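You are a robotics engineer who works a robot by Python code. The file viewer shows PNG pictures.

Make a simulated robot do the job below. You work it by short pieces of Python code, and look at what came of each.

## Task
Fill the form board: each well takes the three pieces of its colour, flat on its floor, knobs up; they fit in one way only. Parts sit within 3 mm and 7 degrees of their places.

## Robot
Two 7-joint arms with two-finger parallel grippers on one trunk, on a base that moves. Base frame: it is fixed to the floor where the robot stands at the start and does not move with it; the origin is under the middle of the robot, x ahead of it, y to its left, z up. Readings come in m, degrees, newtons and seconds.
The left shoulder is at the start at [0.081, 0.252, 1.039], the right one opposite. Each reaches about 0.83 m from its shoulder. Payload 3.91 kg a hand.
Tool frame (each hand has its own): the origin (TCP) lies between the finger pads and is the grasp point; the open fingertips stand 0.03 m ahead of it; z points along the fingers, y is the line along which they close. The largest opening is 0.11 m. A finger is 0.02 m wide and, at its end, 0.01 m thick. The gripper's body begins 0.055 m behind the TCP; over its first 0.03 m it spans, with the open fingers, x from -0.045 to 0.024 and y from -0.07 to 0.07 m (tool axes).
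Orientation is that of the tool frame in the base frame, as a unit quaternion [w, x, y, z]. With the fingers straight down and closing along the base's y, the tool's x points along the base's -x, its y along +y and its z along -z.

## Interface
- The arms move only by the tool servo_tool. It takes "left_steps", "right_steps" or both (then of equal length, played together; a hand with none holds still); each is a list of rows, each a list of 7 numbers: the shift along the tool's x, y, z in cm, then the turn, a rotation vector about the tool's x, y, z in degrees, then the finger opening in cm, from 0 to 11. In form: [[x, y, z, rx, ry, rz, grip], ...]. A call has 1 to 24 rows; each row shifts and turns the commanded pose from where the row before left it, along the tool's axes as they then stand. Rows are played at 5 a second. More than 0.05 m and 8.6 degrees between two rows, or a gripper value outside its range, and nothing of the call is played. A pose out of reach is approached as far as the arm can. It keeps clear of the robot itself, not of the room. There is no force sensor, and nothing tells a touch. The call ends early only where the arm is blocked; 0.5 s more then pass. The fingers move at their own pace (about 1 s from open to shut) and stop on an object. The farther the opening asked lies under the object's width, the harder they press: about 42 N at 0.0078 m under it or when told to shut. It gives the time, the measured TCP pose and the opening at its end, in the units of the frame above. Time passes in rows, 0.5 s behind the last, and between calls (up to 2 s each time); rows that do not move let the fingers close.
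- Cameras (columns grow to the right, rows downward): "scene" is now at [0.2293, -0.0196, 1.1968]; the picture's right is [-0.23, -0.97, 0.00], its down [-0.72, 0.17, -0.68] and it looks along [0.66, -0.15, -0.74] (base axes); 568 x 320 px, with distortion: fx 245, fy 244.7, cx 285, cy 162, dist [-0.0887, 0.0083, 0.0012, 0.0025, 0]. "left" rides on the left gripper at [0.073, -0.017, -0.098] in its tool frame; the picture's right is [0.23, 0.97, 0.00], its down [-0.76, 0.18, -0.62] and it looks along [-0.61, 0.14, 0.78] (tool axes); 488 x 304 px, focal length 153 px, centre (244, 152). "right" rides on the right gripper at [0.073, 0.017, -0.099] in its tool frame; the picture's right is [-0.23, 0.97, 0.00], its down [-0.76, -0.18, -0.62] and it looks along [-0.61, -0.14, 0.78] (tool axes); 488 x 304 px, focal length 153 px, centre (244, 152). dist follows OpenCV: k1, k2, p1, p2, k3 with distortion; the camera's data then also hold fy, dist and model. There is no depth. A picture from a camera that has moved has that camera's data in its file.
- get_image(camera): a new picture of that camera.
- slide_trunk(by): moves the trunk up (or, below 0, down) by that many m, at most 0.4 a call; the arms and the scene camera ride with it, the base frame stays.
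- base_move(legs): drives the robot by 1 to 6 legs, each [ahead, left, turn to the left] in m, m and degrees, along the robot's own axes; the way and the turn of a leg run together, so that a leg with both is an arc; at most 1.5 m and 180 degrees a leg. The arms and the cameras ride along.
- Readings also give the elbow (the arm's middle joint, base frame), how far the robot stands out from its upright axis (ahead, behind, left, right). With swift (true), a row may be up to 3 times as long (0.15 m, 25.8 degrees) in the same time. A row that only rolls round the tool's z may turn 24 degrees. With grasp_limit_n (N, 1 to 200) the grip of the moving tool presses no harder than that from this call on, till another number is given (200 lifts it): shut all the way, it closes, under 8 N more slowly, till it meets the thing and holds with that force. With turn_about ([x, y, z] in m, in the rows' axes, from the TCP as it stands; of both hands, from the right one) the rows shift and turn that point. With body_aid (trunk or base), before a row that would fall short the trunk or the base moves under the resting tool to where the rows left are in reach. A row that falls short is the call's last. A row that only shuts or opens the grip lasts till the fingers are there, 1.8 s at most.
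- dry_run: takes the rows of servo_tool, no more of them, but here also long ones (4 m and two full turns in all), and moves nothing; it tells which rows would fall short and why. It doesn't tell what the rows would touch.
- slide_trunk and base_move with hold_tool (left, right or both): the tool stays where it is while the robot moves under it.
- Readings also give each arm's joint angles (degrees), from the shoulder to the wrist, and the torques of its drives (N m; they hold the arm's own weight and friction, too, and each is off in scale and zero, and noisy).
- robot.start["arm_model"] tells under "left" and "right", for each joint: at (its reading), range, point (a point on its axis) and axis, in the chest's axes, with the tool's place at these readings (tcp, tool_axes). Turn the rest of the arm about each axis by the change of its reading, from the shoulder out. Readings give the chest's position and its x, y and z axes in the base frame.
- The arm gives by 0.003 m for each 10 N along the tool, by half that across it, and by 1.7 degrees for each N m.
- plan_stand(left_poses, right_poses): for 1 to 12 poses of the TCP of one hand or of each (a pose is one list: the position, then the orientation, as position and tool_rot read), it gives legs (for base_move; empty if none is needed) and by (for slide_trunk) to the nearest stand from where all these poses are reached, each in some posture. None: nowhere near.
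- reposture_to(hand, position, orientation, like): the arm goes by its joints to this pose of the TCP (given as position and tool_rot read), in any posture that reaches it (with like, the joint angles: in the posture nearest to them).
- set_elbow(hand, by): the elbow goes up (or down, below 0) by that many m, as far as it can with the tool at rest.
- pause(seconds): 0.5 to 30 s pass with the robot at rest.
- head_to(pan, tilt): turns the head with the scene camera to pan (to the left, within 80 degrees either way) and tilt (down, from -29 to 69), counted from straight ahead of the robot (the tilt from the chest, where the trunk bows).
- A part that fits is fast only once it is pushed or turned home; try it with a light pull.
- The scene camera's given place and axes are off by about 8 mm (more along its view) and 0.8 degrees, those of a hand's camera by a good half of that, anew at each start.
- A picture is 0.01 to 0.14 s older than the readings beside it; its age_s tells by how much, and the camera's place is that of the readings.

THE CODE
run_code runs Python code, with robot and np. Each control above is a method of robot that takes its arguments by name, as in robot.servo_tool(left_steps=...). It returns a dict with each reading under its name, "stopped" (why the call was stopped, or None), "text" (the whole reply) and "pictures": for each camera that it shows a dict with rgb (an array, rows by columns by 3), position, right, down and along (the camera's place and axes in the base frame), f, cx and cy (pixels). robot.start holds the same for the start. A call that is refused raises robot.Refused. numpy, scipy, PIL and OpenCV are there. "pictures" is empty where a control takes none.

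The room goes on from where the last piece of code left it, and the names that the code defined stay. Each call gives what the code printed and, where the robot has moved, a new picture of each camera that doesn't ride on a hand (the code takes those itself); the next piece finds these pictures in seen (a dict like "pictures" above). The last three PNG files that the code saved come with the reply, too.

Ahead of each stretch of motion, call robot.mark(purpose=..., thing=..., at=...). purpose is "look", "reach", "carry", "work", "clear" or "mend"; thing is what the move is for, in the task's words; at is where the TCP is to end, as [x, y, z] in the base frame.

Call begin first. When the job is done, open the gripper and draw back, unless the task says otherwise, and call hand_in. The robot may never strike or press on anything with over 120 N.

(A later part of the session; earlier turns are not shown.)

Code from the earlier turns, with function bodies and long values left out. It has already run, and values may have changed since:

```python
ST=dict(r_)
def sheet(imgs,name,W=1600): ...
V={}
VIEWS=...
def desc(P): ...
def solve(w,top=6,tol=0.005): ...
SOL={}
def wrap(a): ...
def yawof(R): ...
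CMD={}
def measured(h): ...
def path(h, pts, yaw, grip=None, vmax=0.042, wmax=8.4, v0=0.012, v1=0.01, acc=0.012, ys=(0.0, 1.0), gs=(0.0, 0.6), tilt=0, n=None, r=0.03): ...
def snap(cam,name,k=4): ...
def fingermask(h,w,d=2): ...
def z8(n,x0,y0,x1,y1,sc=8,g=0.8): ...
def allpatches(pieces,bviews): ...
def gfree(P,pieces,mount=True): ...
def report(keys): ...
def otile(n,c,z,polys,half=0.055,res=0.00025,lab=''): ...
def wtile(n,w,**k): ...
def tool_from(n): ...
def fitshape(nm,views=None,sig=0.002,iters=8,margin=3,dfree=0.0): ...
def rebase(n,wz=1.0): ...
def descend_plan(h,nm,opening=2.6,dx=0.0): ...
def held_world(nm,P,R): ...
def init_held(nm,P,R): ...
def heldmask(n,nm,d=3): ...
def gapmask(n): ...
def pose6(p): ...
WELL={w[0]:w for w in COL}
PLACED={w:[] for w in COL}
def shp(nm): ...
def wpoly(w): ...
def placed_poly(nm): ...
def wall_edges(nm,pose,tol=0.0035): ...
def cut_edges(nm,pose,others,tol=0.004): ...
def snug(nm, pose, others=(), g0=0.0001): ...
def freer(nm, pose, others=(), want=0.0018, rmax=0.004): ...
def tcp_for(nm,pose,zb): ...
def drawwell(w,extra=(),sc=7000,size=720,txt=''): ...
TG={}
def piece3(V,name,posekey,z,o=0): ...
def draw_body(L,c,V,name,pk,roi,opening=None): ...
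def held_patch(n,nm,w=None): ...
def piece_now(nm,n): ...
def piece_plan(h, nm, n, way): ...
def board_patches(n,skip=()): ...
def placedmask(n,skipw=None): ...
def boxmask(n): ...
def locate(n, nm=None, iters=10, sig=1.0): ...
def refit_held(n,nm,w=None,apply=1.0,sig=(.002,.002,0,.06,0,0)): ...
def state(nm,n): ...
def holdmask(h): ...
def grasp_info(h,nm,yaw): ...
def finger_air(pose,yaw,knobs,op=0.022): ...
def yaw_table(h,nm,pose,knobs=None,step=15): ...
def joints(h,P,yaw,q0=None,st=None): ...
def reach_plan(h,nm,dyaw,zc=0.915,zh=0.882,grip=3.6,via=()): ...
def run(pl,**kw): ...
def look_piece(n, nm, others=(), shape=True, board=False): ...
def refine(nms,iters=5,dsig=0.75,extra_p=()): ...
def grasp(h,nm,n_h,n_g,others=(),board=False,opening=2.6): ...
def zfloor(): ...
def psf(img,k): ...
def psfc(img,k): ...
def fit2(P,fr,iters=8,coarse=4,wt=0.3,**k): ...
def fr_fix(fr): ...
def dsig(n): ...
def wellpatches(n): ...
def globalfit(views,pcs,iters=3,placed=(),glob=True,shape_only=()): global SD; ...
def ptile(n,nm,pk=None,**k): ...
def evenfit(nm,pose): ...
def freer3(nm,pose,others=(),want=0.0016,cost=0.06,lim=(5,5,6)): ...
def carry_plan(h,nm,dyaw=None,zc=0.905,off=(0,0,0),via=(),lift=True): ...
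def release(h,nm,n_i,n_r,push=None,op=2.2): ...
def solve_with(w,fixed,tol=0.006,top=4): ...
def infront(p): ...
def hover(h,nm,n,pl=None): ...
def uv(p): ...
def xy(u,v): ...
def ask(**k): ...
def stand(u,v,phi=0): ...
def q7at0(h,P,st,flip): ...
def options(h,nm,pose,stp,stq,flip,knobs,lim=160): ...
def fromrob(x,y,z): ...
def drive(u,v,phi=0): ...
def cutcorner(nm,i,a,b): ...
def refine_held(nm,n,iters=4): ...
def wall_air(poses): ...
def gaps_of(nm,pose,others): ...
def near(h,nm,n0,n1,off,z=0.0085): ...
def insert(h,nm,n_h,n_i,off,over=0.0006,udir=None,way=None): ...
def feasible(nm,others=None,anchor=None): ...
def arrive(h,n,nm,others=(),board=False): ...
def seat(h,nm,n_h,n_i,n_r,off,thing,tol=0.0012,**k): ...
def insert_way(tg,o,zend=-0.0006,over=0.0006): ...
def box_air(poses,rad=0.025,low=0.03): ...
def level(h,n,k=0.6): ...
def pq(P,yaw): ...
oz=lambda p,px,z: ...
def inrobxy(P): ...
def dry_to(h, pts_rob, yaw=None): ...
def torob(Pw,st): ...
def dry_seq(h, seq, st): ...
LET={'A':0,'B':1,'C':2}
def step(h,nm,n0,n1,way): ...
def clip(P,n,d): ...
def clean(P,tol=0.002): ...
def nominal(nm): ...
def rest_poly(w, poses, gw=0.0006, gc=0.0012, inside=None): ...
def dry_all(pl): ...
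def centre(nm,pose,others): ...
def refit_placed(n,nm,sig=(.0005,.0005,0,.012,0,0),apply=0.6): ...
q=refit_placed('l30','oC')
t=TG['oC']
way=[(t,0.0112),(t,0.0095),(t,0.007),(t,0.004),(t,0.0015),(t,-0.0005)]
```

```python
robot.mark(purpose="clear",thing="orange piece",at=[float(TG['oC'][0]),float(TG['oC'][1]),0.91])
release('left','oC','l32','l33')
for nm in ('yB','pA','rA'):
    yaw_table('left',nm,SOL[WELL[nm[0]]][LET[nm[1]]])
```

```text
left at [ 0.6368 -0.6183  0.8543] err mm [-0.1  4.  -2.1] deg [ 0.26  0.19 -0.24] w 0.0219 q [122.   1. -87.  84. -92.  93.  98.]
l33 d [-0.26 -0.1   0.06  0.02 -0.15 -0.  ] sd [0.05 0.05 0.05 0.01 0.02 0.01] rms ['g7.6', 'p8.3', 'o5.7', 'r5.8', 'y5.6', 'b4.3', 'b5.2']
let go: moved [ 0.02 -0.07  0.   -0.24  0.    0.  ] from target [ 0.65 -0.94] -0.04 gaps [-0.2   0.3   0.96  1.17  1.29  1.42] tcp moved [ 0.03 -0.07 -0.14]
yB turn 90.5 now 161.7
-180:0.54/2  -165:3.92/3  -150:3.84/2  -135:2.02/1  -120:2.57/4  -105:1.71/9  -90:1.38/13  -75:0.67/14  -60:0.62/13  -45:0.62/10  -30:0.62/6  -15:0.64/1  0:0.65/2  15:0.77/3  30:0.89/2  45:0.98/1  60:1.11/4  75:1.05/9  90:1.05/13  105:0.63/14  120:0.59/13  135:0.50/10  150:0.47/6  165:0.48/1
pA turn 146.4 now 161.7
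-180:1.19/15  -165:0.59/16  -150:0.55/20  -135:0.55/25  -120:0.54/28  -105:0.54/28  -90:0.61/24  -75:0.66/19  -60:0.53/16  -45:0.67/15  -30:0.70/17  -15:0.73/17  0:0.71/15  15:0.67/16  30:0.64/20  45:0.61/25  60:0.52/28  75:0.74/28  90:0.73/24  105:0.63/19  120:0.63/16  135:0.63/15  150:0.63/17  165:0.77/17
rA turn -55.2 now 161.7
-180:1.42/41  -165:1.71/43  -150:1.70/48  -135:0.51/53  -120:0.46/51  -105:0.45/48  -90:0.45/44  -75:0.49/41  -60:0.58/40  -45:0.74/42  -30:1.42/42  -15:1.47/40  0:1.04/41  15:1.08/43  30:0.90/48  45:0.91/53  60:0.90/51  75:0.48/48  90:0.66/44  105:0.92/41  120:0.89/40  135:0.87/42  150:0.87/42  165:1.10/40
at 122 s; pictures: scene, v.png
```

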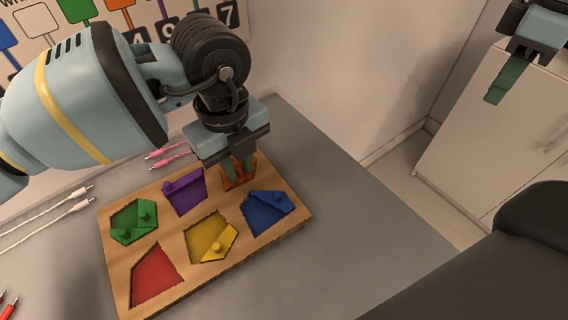

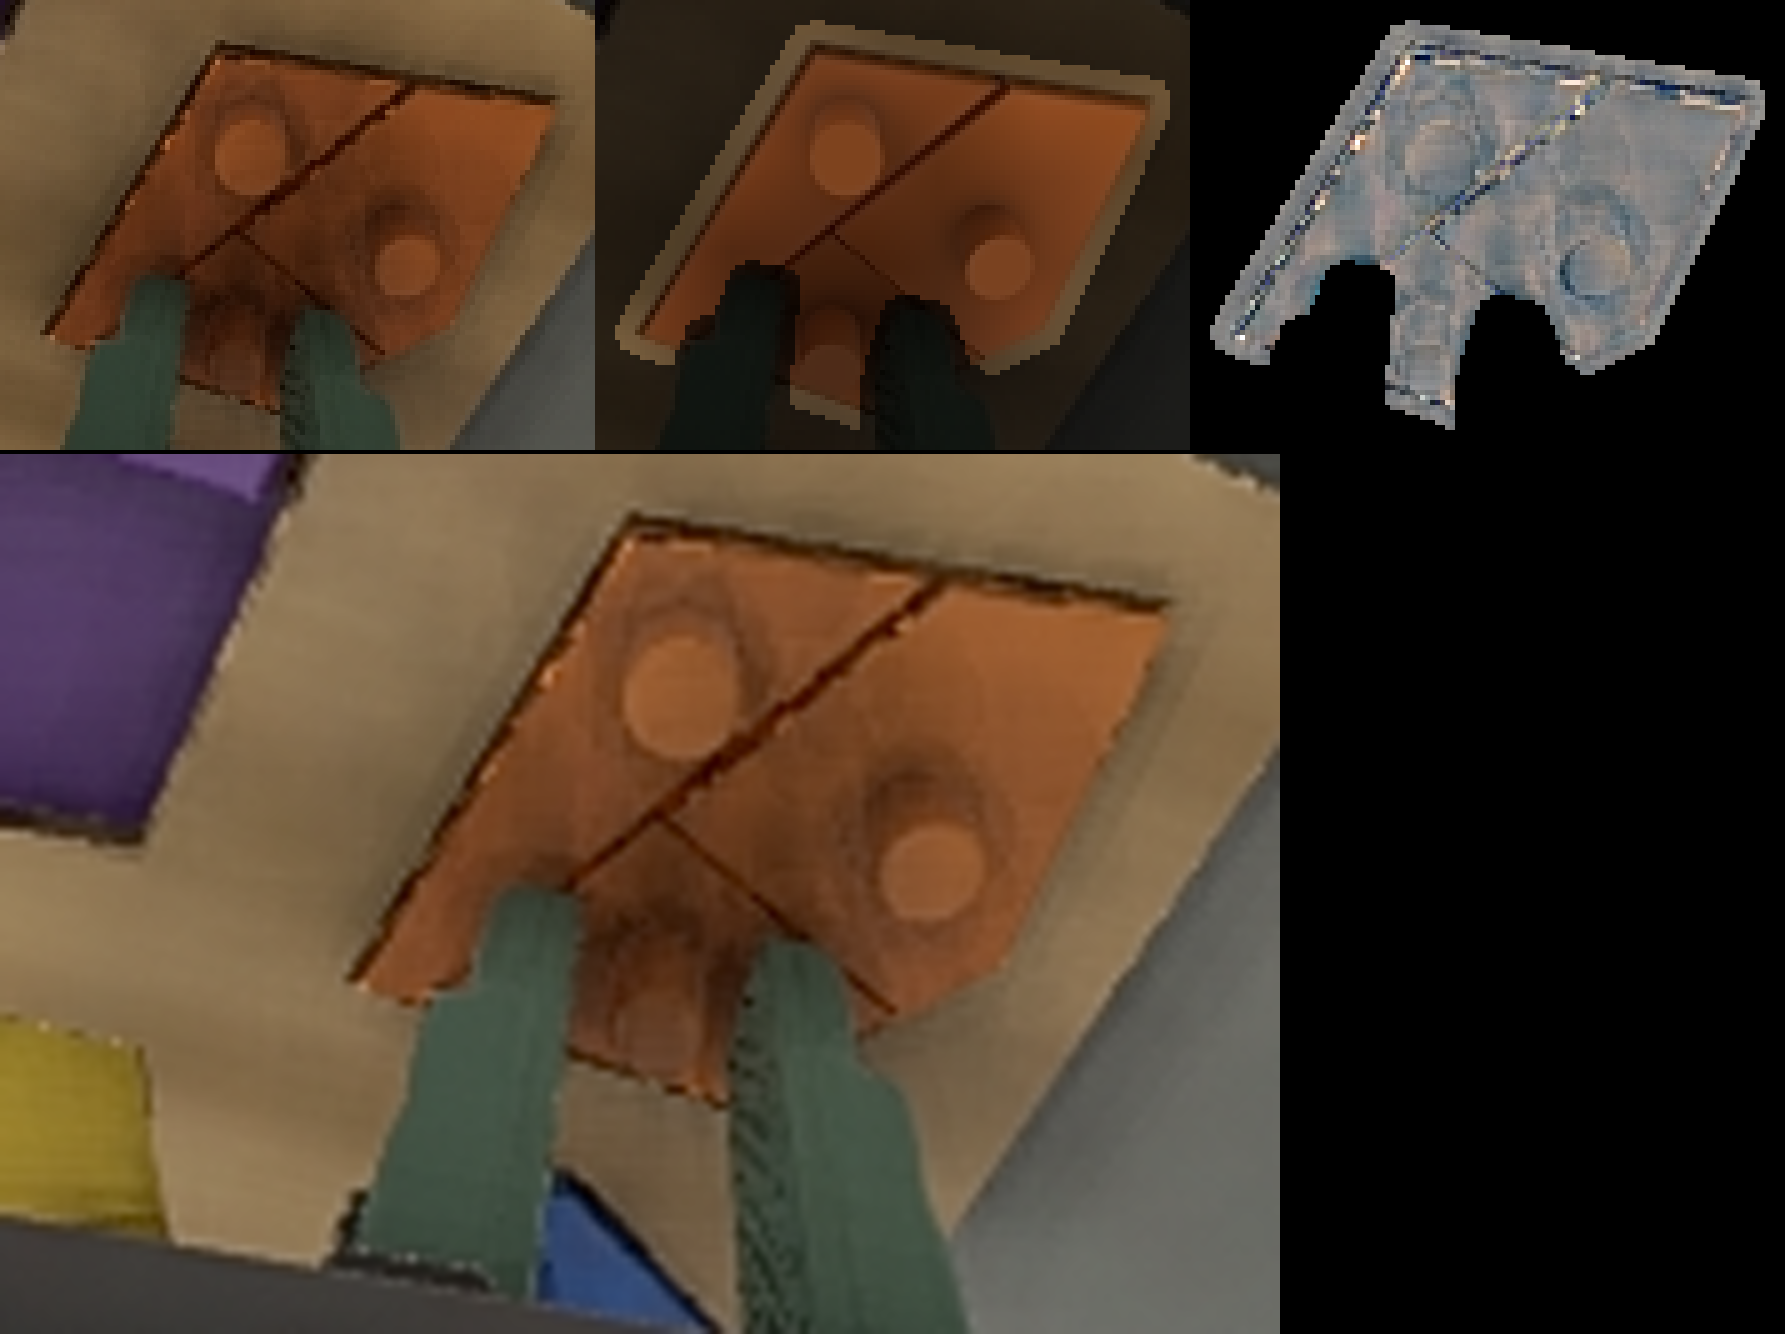

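```python
rebase('l33',wz=0.7);level('left','l33')
def reach_plan(h,nm,dyaw,zc=0.915,zh=0.882,grip=3.6,via=(),lag=(0,0)):
    P0=CMD[h][0];T_=np.r_[V['p_'+nm][:2]+np.array(lag),zh];pts=[]
    if P0[2]<zc-0.01: pts.append(np.r_[P0[:2],zc])
    pts+=list(via)+[np.r_[T_[:2],max(zc,zh+0.02)],T_]
    return path(h,pts,dyaw,grip=grip,ys=(0.03 if P0[2]<0.87 else 0,0.0),gs=(0.25,),r=0.025,v1=0.014)
pl={'left':reach_plan('left','yB',dyaw=115-yawof(CMD['left'][1]),zc=0.92,via=[np.r_[xy(0.84,0.05),0.935]],lag=(-0.002,0.0035))}
ps=pl['left'][0];print(len(ps),wall_air(ps),box_air(ps))
t=dry_all(pl);print(t)
st=(*uv(ST['robot x, y, heading']),ST['robot x, y, heading'][2]+21.9)
for nm,y in [('bB',170),('bB',30),('gC',100)]:
    p=V['p_'+nm][:2];print(' pick',nm,dry_seq('left',[(np.r_[xy(0.84,0.05),0.94],y),(np.r_[xy(0.8,0.4),0.94],y),(np.r_[p,0.92],y),(np.r_[p,0.841],y)],st))
if t.startswith('every'):
    robot.mark(purpose="reach",thing="yellow piece",at=[float(V['p_yB'][0]),float(V['p_yB'][1]),0.842])
    run(pl)
    P=arrive('left','l34','yB',others=['bB','rA'])
    sheet([p.view(4) for p in P if p.ok],'v.png',W=1700)
```

```text
rebase left [-0.34  3.16 -2.55] rot [ 0.23  0.05 -0.22]
24 (0.052, 0.49) 0.102
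every row is in reach
 pick bB left hand would fall short: row 3, 4 (row 3: the arm is stretched; short by 0.016 m and 0.0 degrees; no clear posture reaches the last pose from here; it does with the ba
 pick bB left hand would fall short: row 3, 4 (row 3: joint 7 at its end (1 is at the shoulder); short by 0.027 m and 0.0 degrees; no clear posture reaches the last pose from here
 pick gC left hand would fall short: row 3, 4 (row 3: the arm is stretched; short by 0.124 m and 0.0 degrees; no clear posture reaches the last pose from here; it does with the ba
24 rows
left at [0.9752 0.1442 0.8799] err mm [-4.5  1.8 -2.1] deg [ 0.04 -0.16  0.16] w 0.036 q [109.  95. -71.  68. -90.  94. -58.]
l34 d [-1.38 -1.66 -0.13 -0.06  0.03  0.07] rms [4.7, 5.6, 5.0]
at 127 s; pictures: scene, b.png, v.png
```

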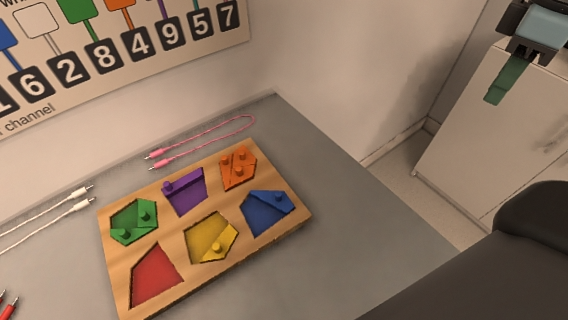

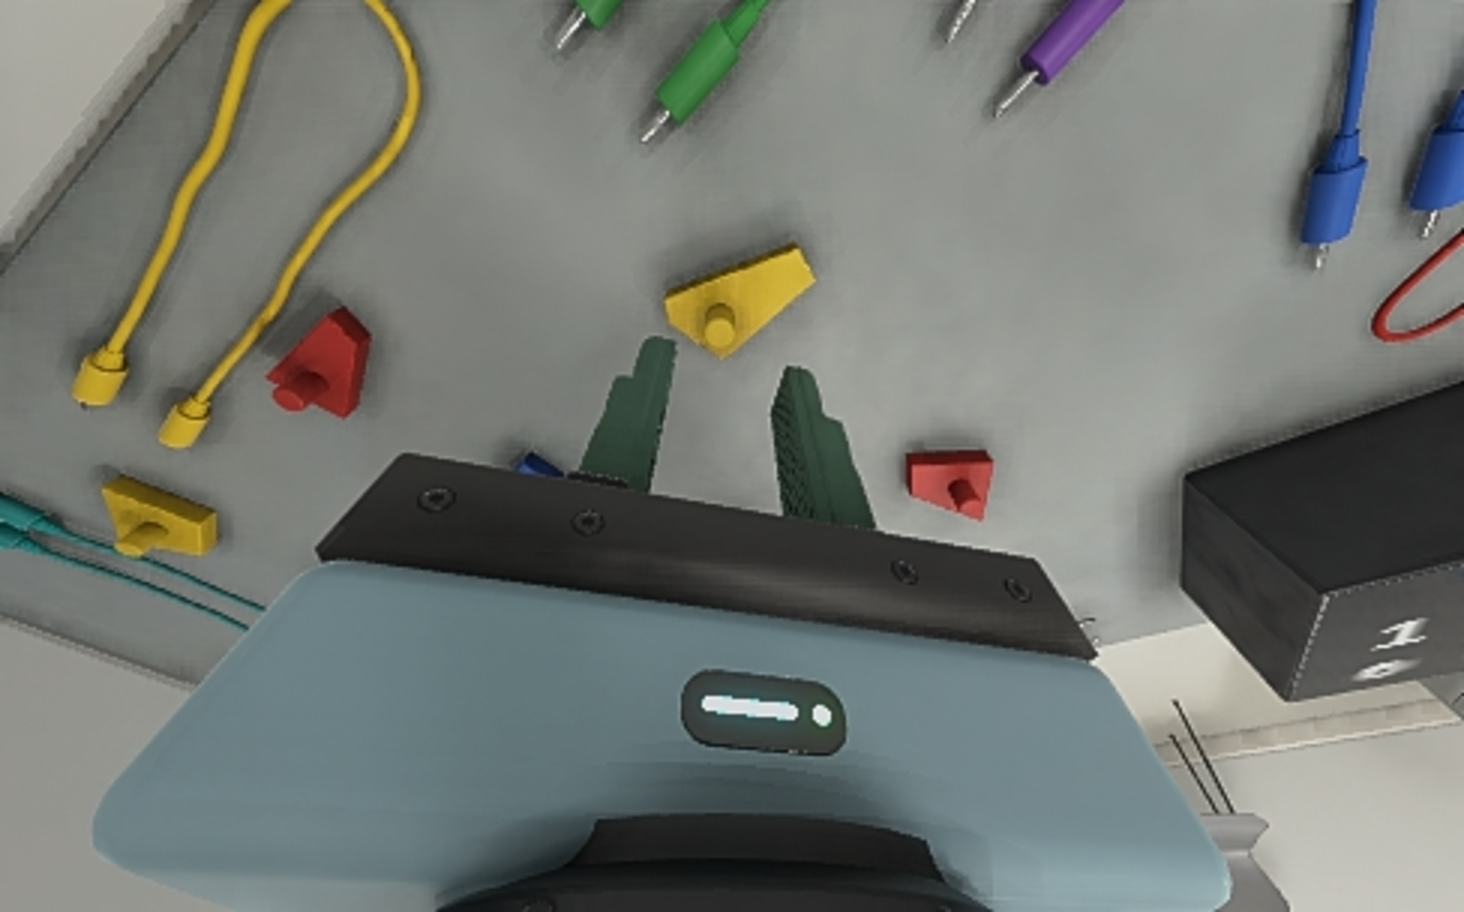

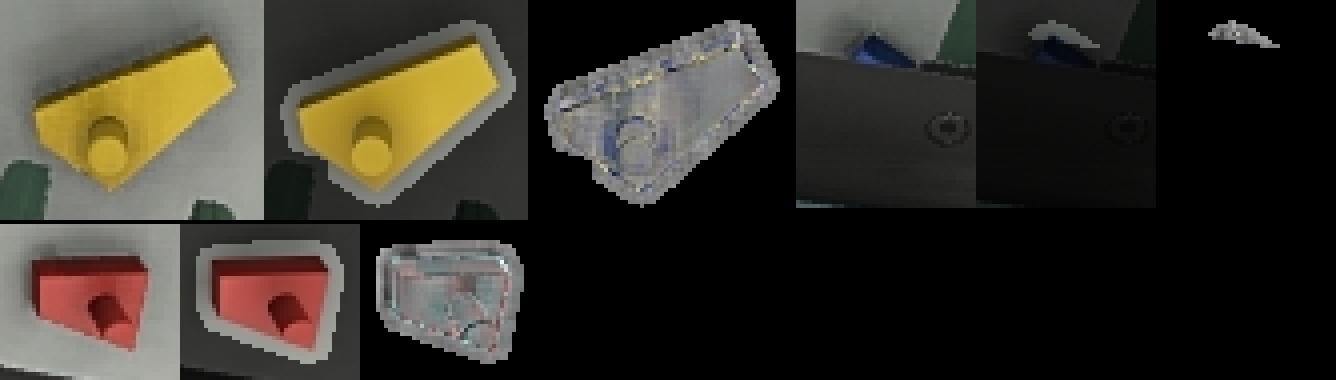

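```python
P=refine(['yB','rA','bB'])
im=grasp('left','yB','l34','l35',others=['rA'])
refine_held('yB','l35')
sheet([im,z8('l35',180,60,320,170,7)],'v.png',W=1700)
print(VIEWS['rC'],VIEWS['yC'],desc(V['s_rC']),desc(V['s_yC']))
sheet([ptile(n,o) for o in ('rC','yC') for n in ('l34','l35','l1','l2')],'a.png',W=1800)
```

```text
yB <100> 49.0 <100> 13.9 <103> 54.7 <103> 10.2 <134> 27.4  A=1336 [0.9817 0.1388]
rA <127> 49.2 <55> 44.6 <98> 41.7 <79> 22.6  A=1365 [0.8267 0.1331]
bB <104> 36.9 <89> 26.3 <121> 59.1 <45> 57.9  A=1698 [0.9931 0.2834]
rebase left [-3.56 -1.13 -0.84] rot [-0.04 -0.09  0.22]
left at [0.982  0.1423 0.8427] err mm [0.3 3.5 0.9] deg [ 0.13 -0.22 -0.06] w 0.0107 q [105.  94. -75.  67. -88.  87. -58.]
at grip: tcp-cmd [-0.71 -1.4   0.73] seen [('piece', 4.4)]
held [   0.      0.     -0.73 -115.22    0.      0.  ] -> [   0.72   -0.02   -0.73 -114.88    0.      0.  ] sd [0.04 0.06 0.   0.08 0.   0.  ] rms 7.4
held [   0.72   -0.02   -0.73 -114.88    0.      0.  ] -> [   0.73   -0.01   -0.73 -114.84    0.      0.  ] sd [0.04 0.06 0.   0.08 0.   0.  ] rms 7.3
yB <100> 49.0 <100> 13.9 <103> 54.7 <103> 10.2 <134> 27.5  A=1337 [   0.75   -0.01   -0.73 -114.83    0.      0.  ]
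['l1', 'l2', 'l4', 's1'] ['s1', 'l1', 'l2'] <82> 45.1 <118> 14.6 <84> 51.6 <75> 32.8  A=1109 <108> 33.8 <94> 45.4 <79> 49.7 <80> 40.9  A=1768
at 130 s; pictures: scene, v.png, a.png
```

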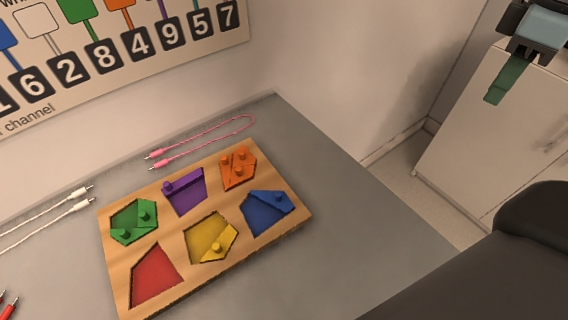

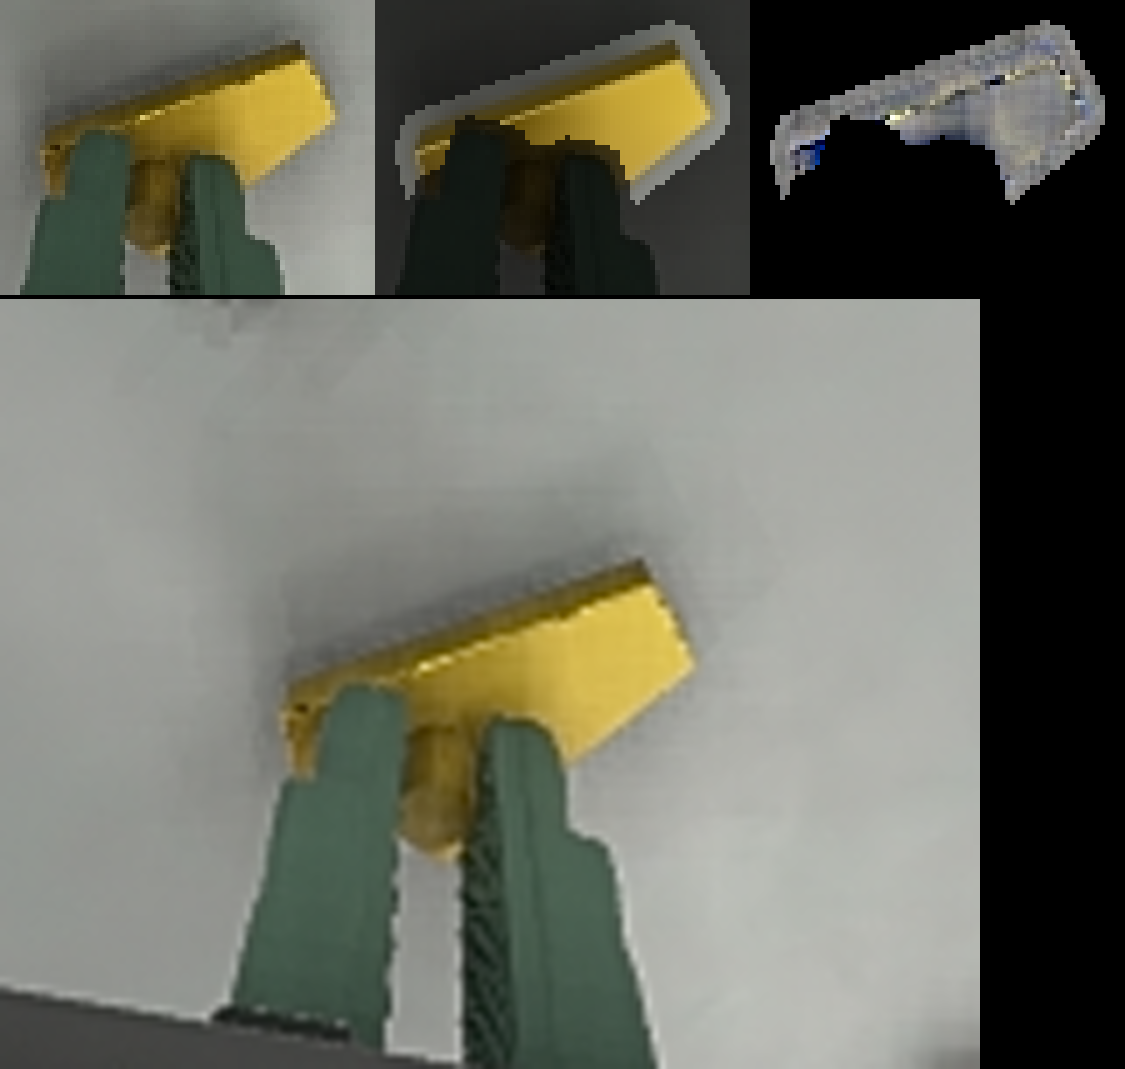

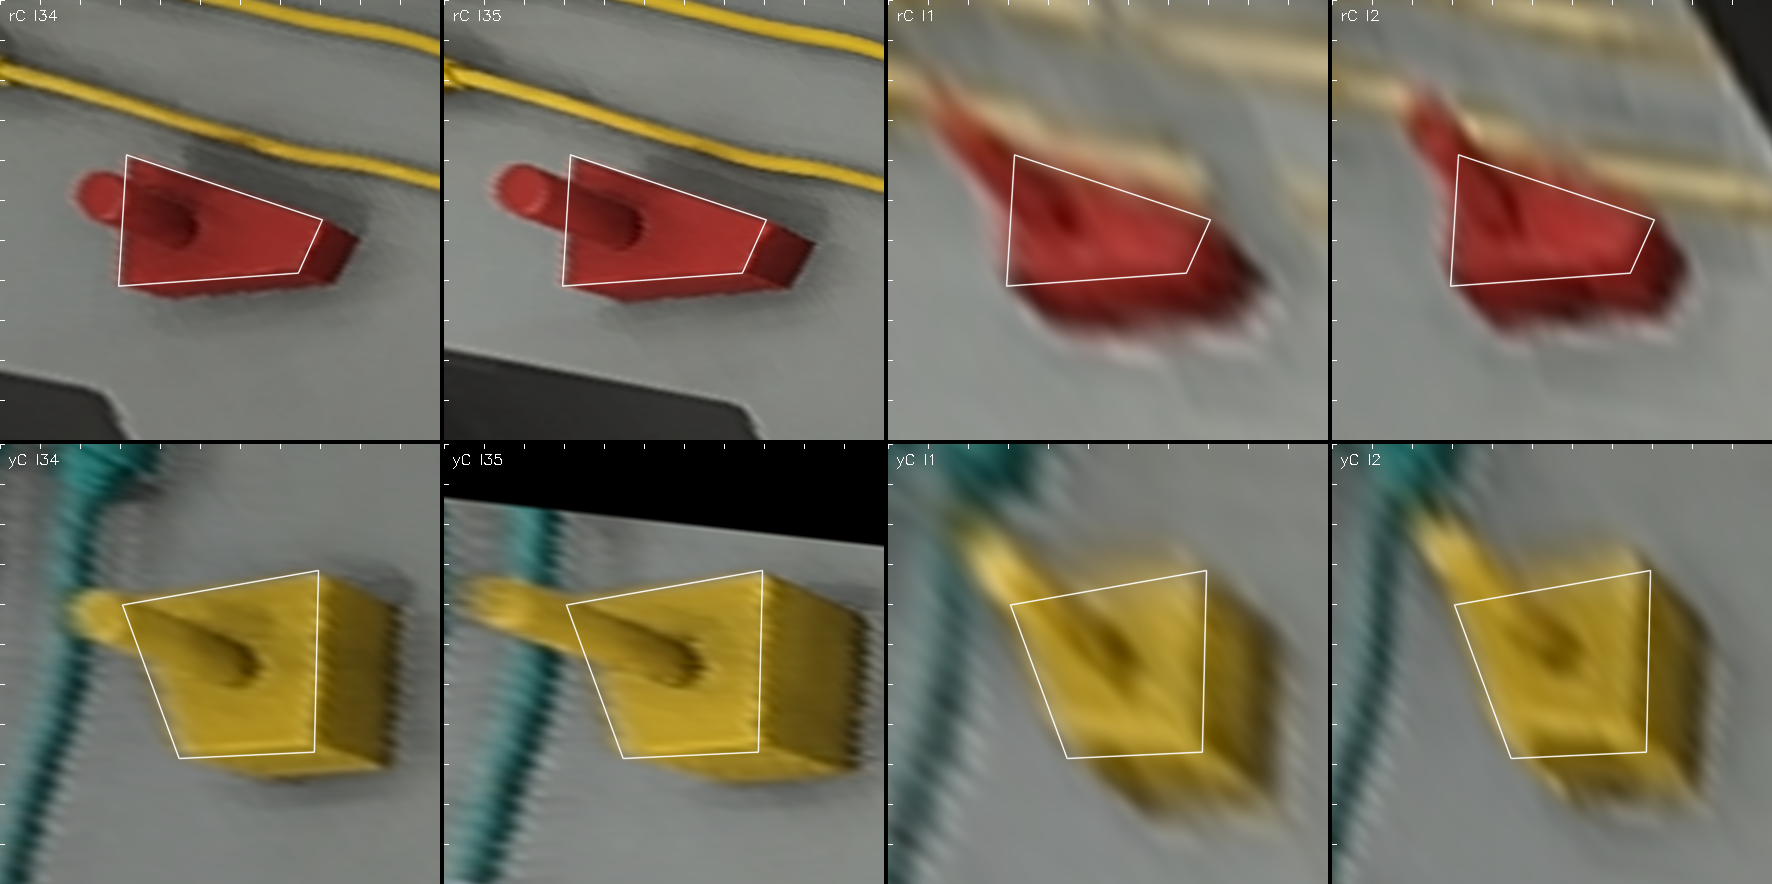

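```python
VIEWS['rC']=['l34','l35','l2'];VIEWS['yC']=['l34','l35','l2'];VIEWS['rA'].append('l35')
fitshape('rC');fitshape('yC');P=refine(['rC','yC','rA'])
print([ (p.n,p.items[0][0],round(float(p.rms),1)) for p in P if p.ok])
rs=solve_with('yellow',{'yA':V['p_wyA'][[0,1,3]]});print([round(r[1]*1e3,2) for r in rs]);print(rs[0][0]-SOL['yellow'])
SOL['yellow']=rs[0][0]
nom=evenfit('yB',SOL['yellow'][1]);sn=snug('yB',nom,['yA'])
print('snug-nom',((sn-nom)*[1e3,1e3,57.3]).round(2),'gaps nom',(np.sort(gaps_of('yB',nom,['yA']))[:6]*1e3).round(2),'gaps snug',(np.sort(gaps_of('yB',sn,['yA']))[:6]*1e3).round(2))
rr=solve('red') if False else solve_with('red',{});print('red',[round(r[1]*1e3,2) for r in rr])
sheet([drawwell('yellow',[('yB',sn,(255,0,0)),('yC',SOL['yellow'][2],(0,150,0))]),drawwell('red',[('r'+l,rr[0][0][i],(255,0,0)) for i,l in enumerate('ABC')])],'v.png',W=1500)
```

```text
rC <82> 45.2 <125> 14.1 <78> 52.7 <76> 32.2  A=1085 [1.1052 0.2746]
yC <106> 35.3 <97> 43.2 <81> 51.7 <77> 42.2  A=1821 [1.1593 0.4392]
rA <127> 49.2 <55> 44.5 <99> 41.7 <79> 22.6  A=1365 [0.8267 0.1331]
[('l34', 'rC', 3.5), ('l35', 'rC', 3.4), ('l2', 'rC', 8.4), ('l34', 'yC', 6.8), ('l35', 'yC', 8.7), ('l2', 'yC', 8.2), ('l2', 'rA', 4.2), ('l4', 'rA', 4.4), ('l16', 'rA', 4.7), ('l22', 'rA', 4.9), ('l28', 'rA', 4.4), ('l34', 'rA', 4.9), ('l35', 'rA', 4.5)]
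[-0.46, -0.46, -0.46, -0.46]
[[-0.0015  0.0002  6.2868]
 [-0.0007  0.0048 -0.061 ]
 [-0.0011  0.002  -0.0291]]
yB g=0.53 [(14, 0.47, 0.6), (55, 0.54, 0.52), (10, 0.4, 0.66)]
snug-nom [0.05 0.85 0.02] gaps nom [0.7  0.77 0.82 0.84 0.9  0.96] gaps snug [0.1  0.1  0.1  0.36 1.03 1.16]
red [-0.99, -0.99, -0.99, -0.99]
at 130 s; pictures: v.png
```

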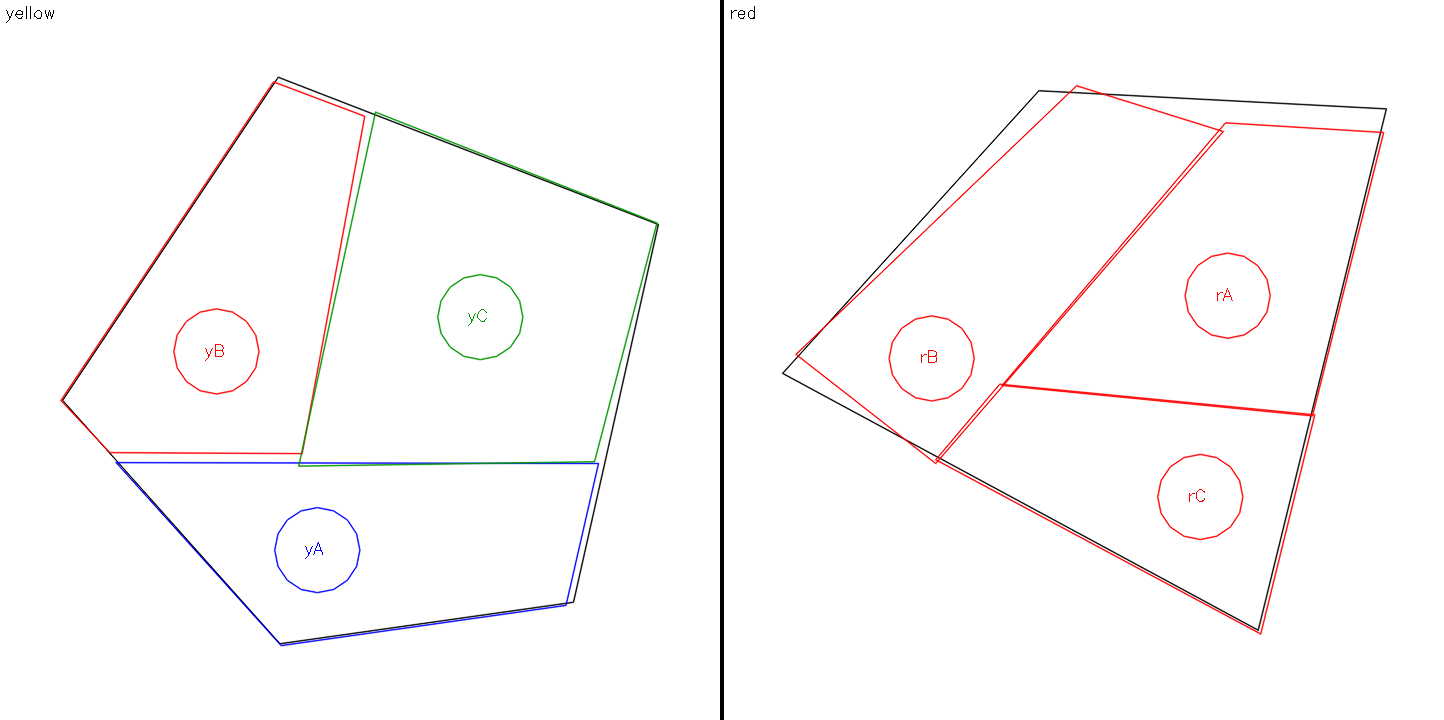

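```python
TG['yB']=sn;off=freer3('yB',sn,['yA'])
rebase('l35',wz=0.7)
pl={'left':carry_plan('left','yB',off=off+[0.001,-0.003,0],zc=0.925,via=[np.r_[xy(0.82,0.05),0.935]])}
ps=pl['left'][0];print(len(ps),wall_air(ps),box_air(ps,rad=0.045,low=0.043),yawof(ps[-1][1]),finger_air(sn,yawof(ps[-1][1]),[V['p_w'+o][:2] for o in sum(PLACED.values(),[])]))
t=dry_all(pl);print(t)
if t.startswith('every'):
    robot.mark(purpose="carry",thing="yellow piece",at=[float(TG['yB'][0]),float(TG['yB'][1]),0.853])
    P=hover('left','yB','l36',pl)
```

```text
yB entry offset [-0.5  -1.53] -0.6 air along the way [1.01, 0.64, 0.37, 0.1]
rebase left [-0.24 -1.64  1.65] rot [ 0.06 -0.39 -0.09]
22 (0.046, 0.493) 0.049 -158.01366190759097 0.015217174181276138
every row is in reach
22 rows
left at [ 0.6136 -0.4829  0.8678] err mm [ 1.5  3.7 -2.7] deg [ 0.   0.  -0.2] w 0.0107 q [125.  20. -87. 118. -88.  92. 154.]
l36 d [ 1.98  1.59 -1.52  0.17 -0.04  0.07] sd [0.06 0.08 0.05 0.02 0.02 0.01] rms ['g7.3', 'p4.5', 'o5.5', 'r7.0', 'y6.1', 'b4.6', 'b3.0']
held [   0.75   -0.01   -0.73 -114.83    0.      0.  ] -> [   0.65   -0.36   -0.73 -115.06    0.      0.  ] sd [0.06 0.08 0.   0.13 0.   0.  ] rms 7.0
yB from target mm [ 3.14 -1.27] deg -0.67 above floor 13.39 tilt [-0.   -0.13] gaps [-2.3  -2.27 -0.8  -0.16  3.25] tcp-cmd [ 2.63  3.16 -2.61]
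at 134 s; pictures: scene, v.png, b.png
```

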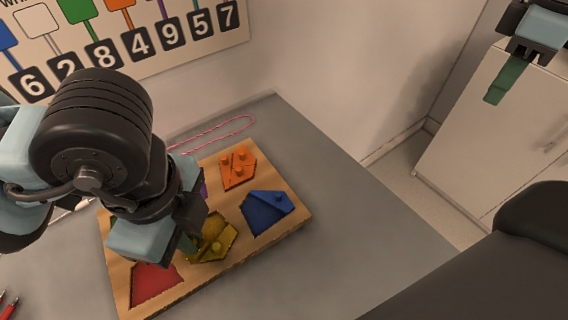

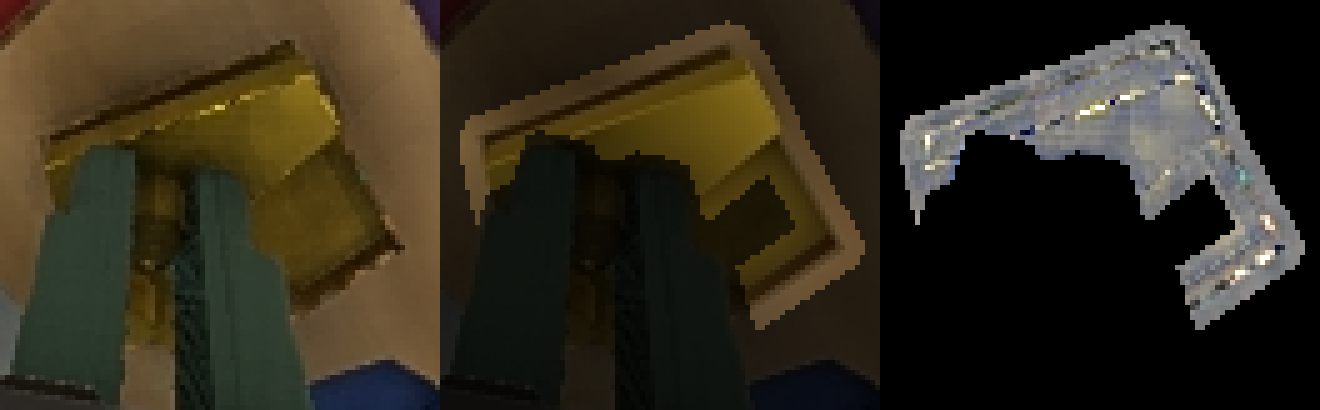

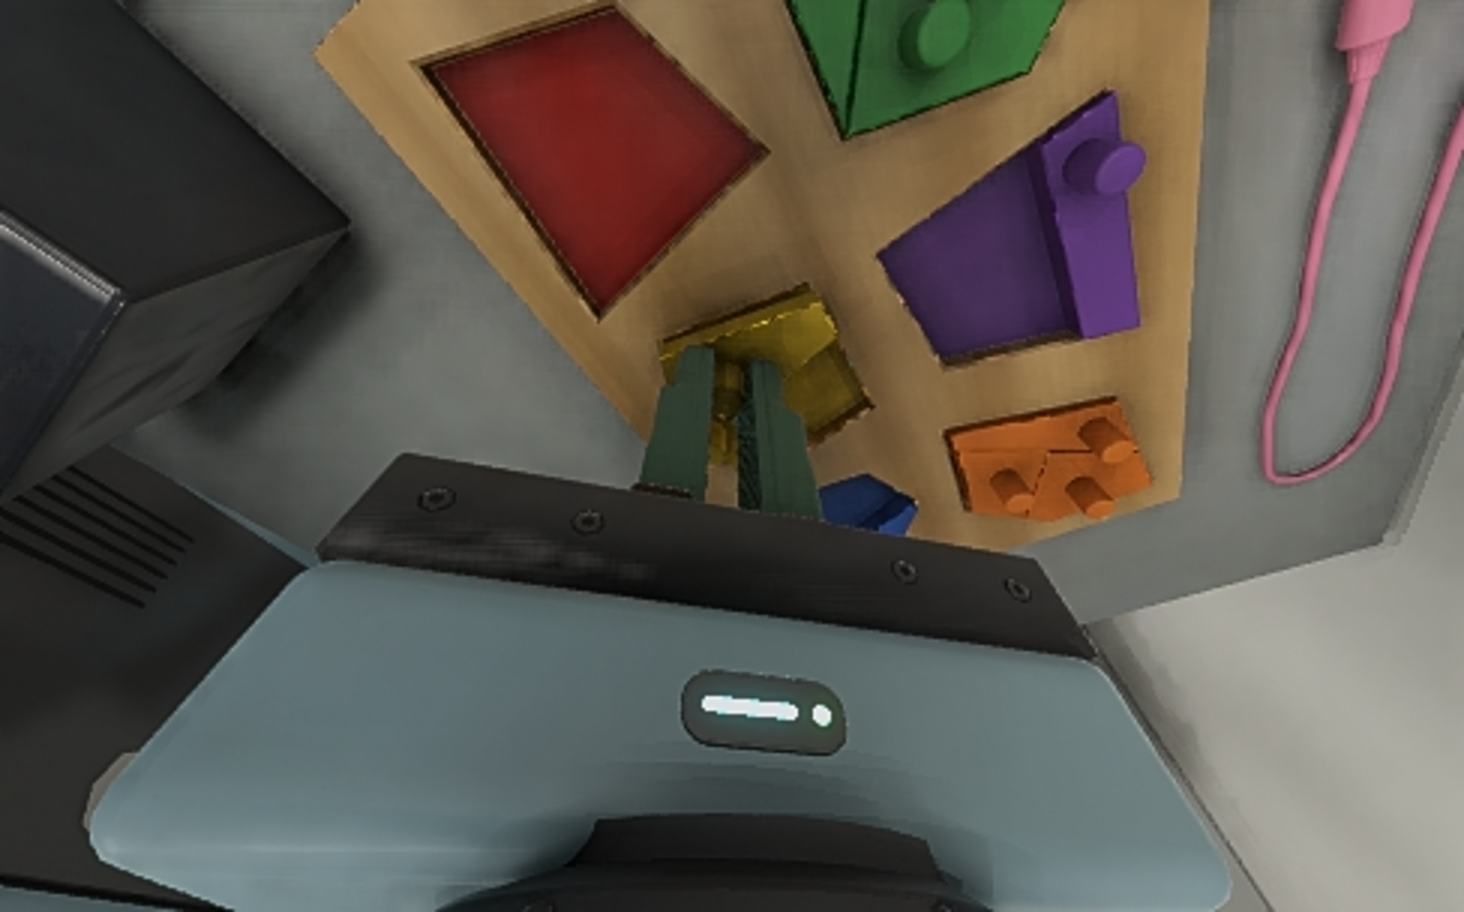

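```python
step('left','yB','l36','l37',[(TG['yB']+off,0.0125),(TG['yB']+off,0.0113)])
```

```text
left at [ 0.6091 -0.4826  0.8664] err mm [ 0.6  4.2 -2. ] deg [-0.27  0.18  0.4 ] w 0.0107 q [124.  19. -87. 119. -88.  92. 155.]
l37 d [-0.02 -0.25  0.37  0.25 -0.04 -0.04] sd [0.05 0.08 0.05 0.02 0.02 0.01] rms ['g8.1', 'p4.6', 'o5.6', 'r7.7', 'y5.7', 'b4.0', 'b3.2']
held [   0.75   -0.01   -0.73 -114.83    0.      0.  ] -> [   0.61   -0.17   -0.73 -114.83    0.      0.  ] sd [0.06 0.07 0.   0.13 0.   0.  ] rms 6.0
yB from target mm [-0.55 -1.3 ] deg -0.19 above floor 11.43 tilt [ 0.11 -0.07] gaps [0.74 0.97 1.04 1.1  1.18] tcp-cmd [ 2.66  3.43 -2.48]
at 135 s; pictures: scene, v.png
```

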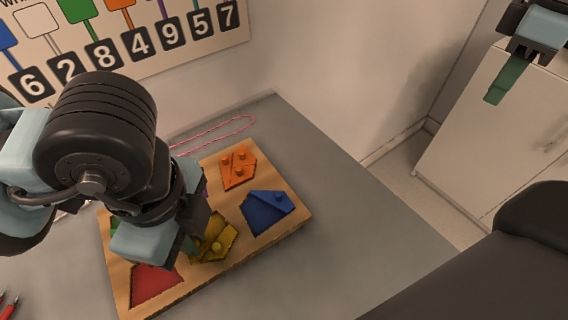

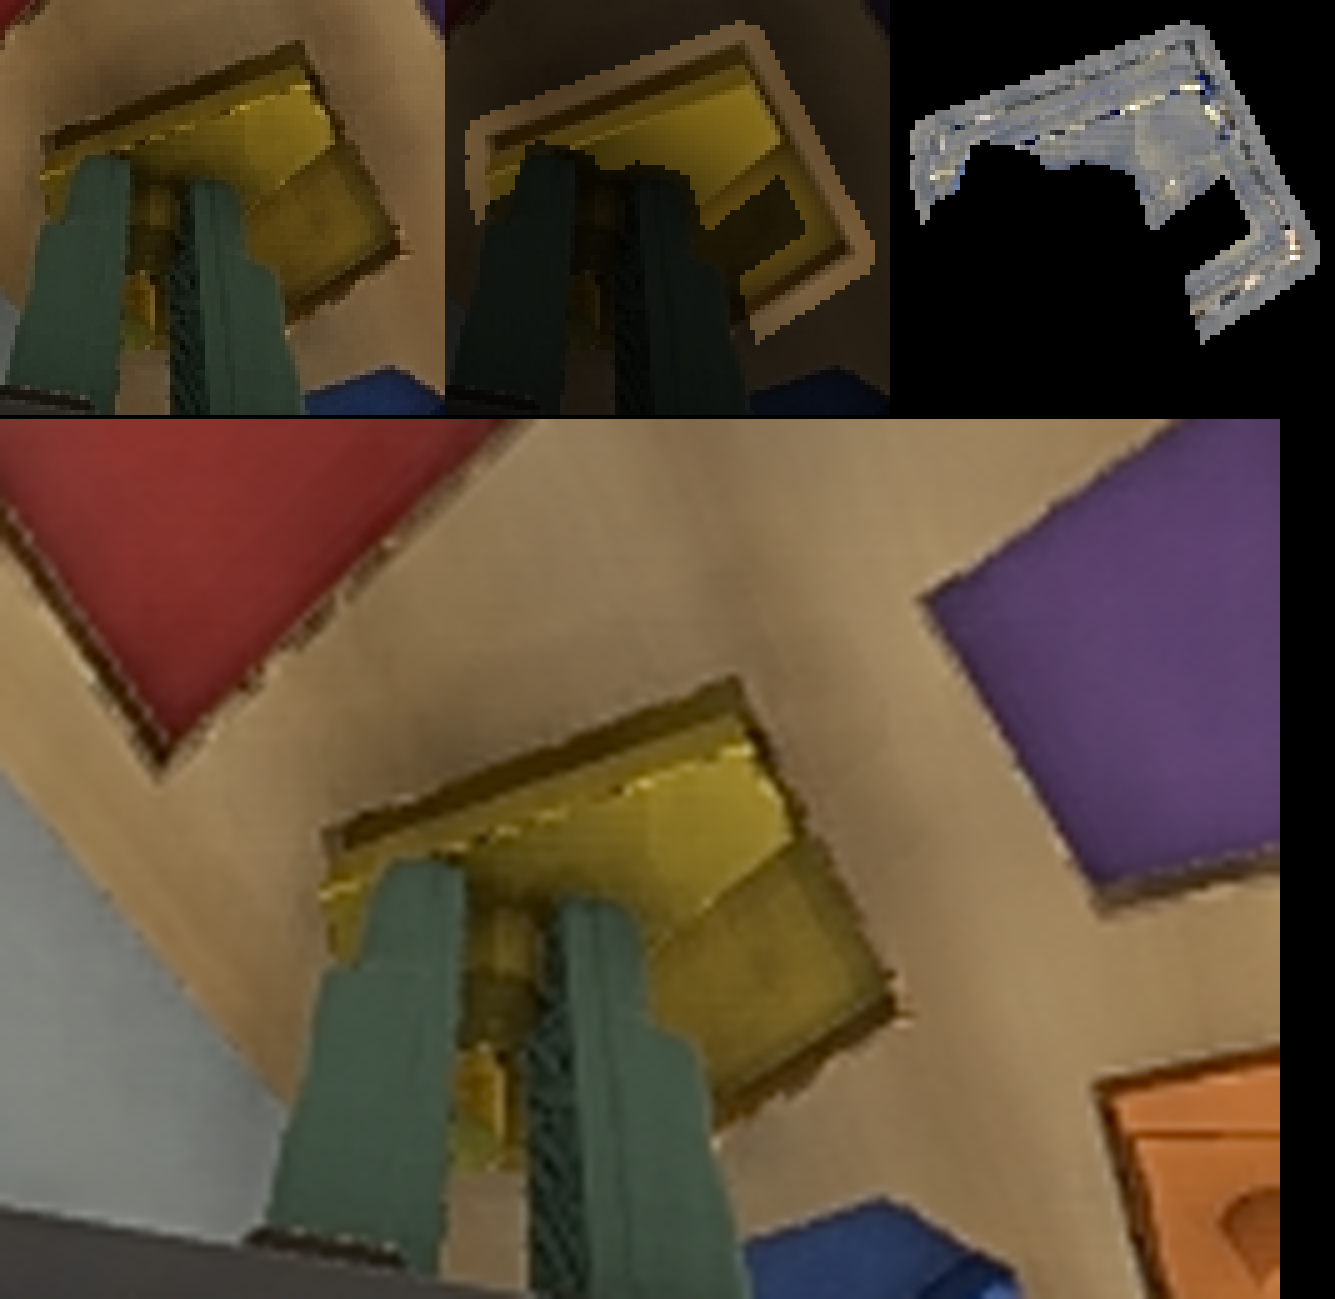

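```python
ok=seat('left','yB','l37','l38','l39',off,'yellow piece')
```

```text
left at [ 0.6105 -0.4804  0.8561] err mm [ 1.3  4.5 -0.3] deg [-0.38  0.16  0.21] w 0.0107 q [123.  20. -88. 119. -90.  91. 155.]
l38 d [-0.18 -1.07  1.73  0.22 -0.01  0.01] sd [0.06 0.07 0.04 0.02 0.02 0.01] rms ['g7.3', 'p4.8', 'o6.1', 'r7.3', 'y4.9', 'b5.1', 'b3.3']
held [   0.75   -0.01   -0.73 -114.83    0.      0.  ] -> [   0.83    0.04   -0.73 -114.78    0.      0.  ] sd [0.06 0.08 0.   0.13 0.   0.  ] rms 7.0
yB from target mm [ 0.03 -0.26] deg -0.13 above floor 0.95 tilt [0.12 0.15] gaps [0.26 0.33 0.38 0.57 0.92] tcp-cmd [ 2.52  2.77 -0.94]
left at [ 0.611  -0.4814  0.8541] err mm [ 1.8  3.5 -2.3] deg [-0.18 -0.27  0.21] w 0.0217 q [123.  20. -88. 119. -90.  92. 156.]
l39 d [-0.27  0.33 -0.7   0.19 -0.02  0.05] sd [0.05 0.07 0.04 0.02 0.02 0.01] rms ['g7.5', 'p4.7', 'o6.1', 'r7.2', 'y6.5', 'b5.8', 'b3.2']
let go: moved [0.06 0.14 0.   0.09 0.   0.  ] from target [ 0.09 -0.12] -0.04 gaps [0.13 0.17 0.25 0.51 0.9  1.03] tcp moved [-0.19  0.63 -0.87]
at 137 s; pictures: scene, v.png
```

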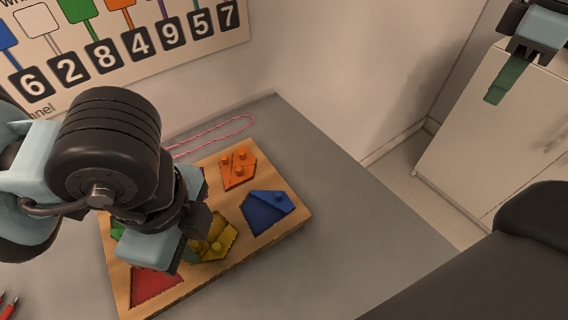

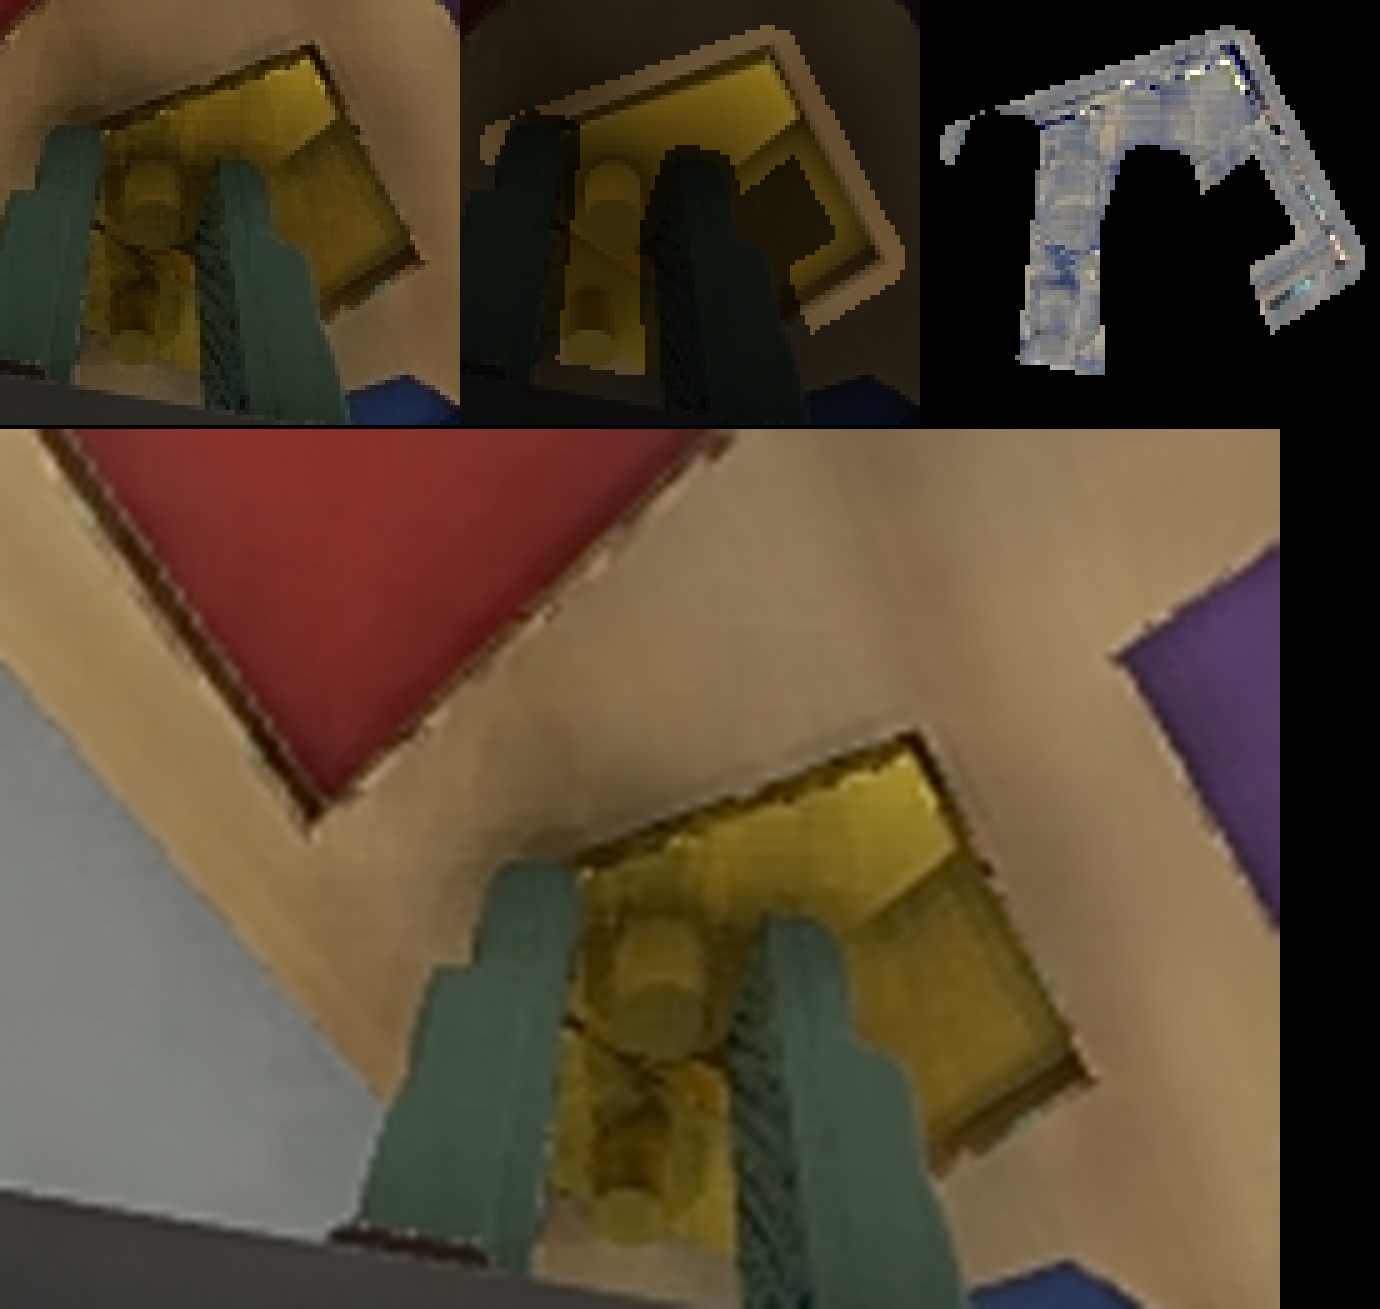

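```python
rebase('l39',wz=0.7);level('left','l39')
SOL['red']=rr[0][0]
pl={'left':reach_plan('left','rA',dyaw=wrap(238-yawof(CMD['left'][1])),zc=0.925,via=[np.r_[xy(0.80,0.0),0.94],np.r_[xy(0.77,0.28),0.94]],lag=(0.0,0.004))}
ps=pl['left'][0];print(len(ps),wall_air(ps),box_air(ps))
t=dry_all(pl);print(t)
if t.startswith('every'):
    robot.mark(purpose="reach",thing="red piece",at=[float(V['p_rA'][0]),float(V['p_rA'][1]),0.842])
    run(pl)
    P=arrive('left','l40','rA',others=['bB'])
    sheet([p.view(4) for p in P if p.ok],'v.png',W=1700)
```

```text
rebase left [ 2.33  3.4  -1.81] rot [ 0.08 -0.21  0.2 ]
20 (0.123, 0.52) 0.052
every row is in reach
20 rows
left at [0.8273 0.1378 0.8806] err mm [ 0.6  0.7 -1.4] deg [-0.14 -0.21  0.05] w 0.0358 q [120. 121. -83. 106. -87.  93.  76.]
l40 d [ 0.41 -0.38 -0.72 -0.01 -0.01  0.01] rms [4.7]
at 142 s; pictures: scene, b.png, v.png
```

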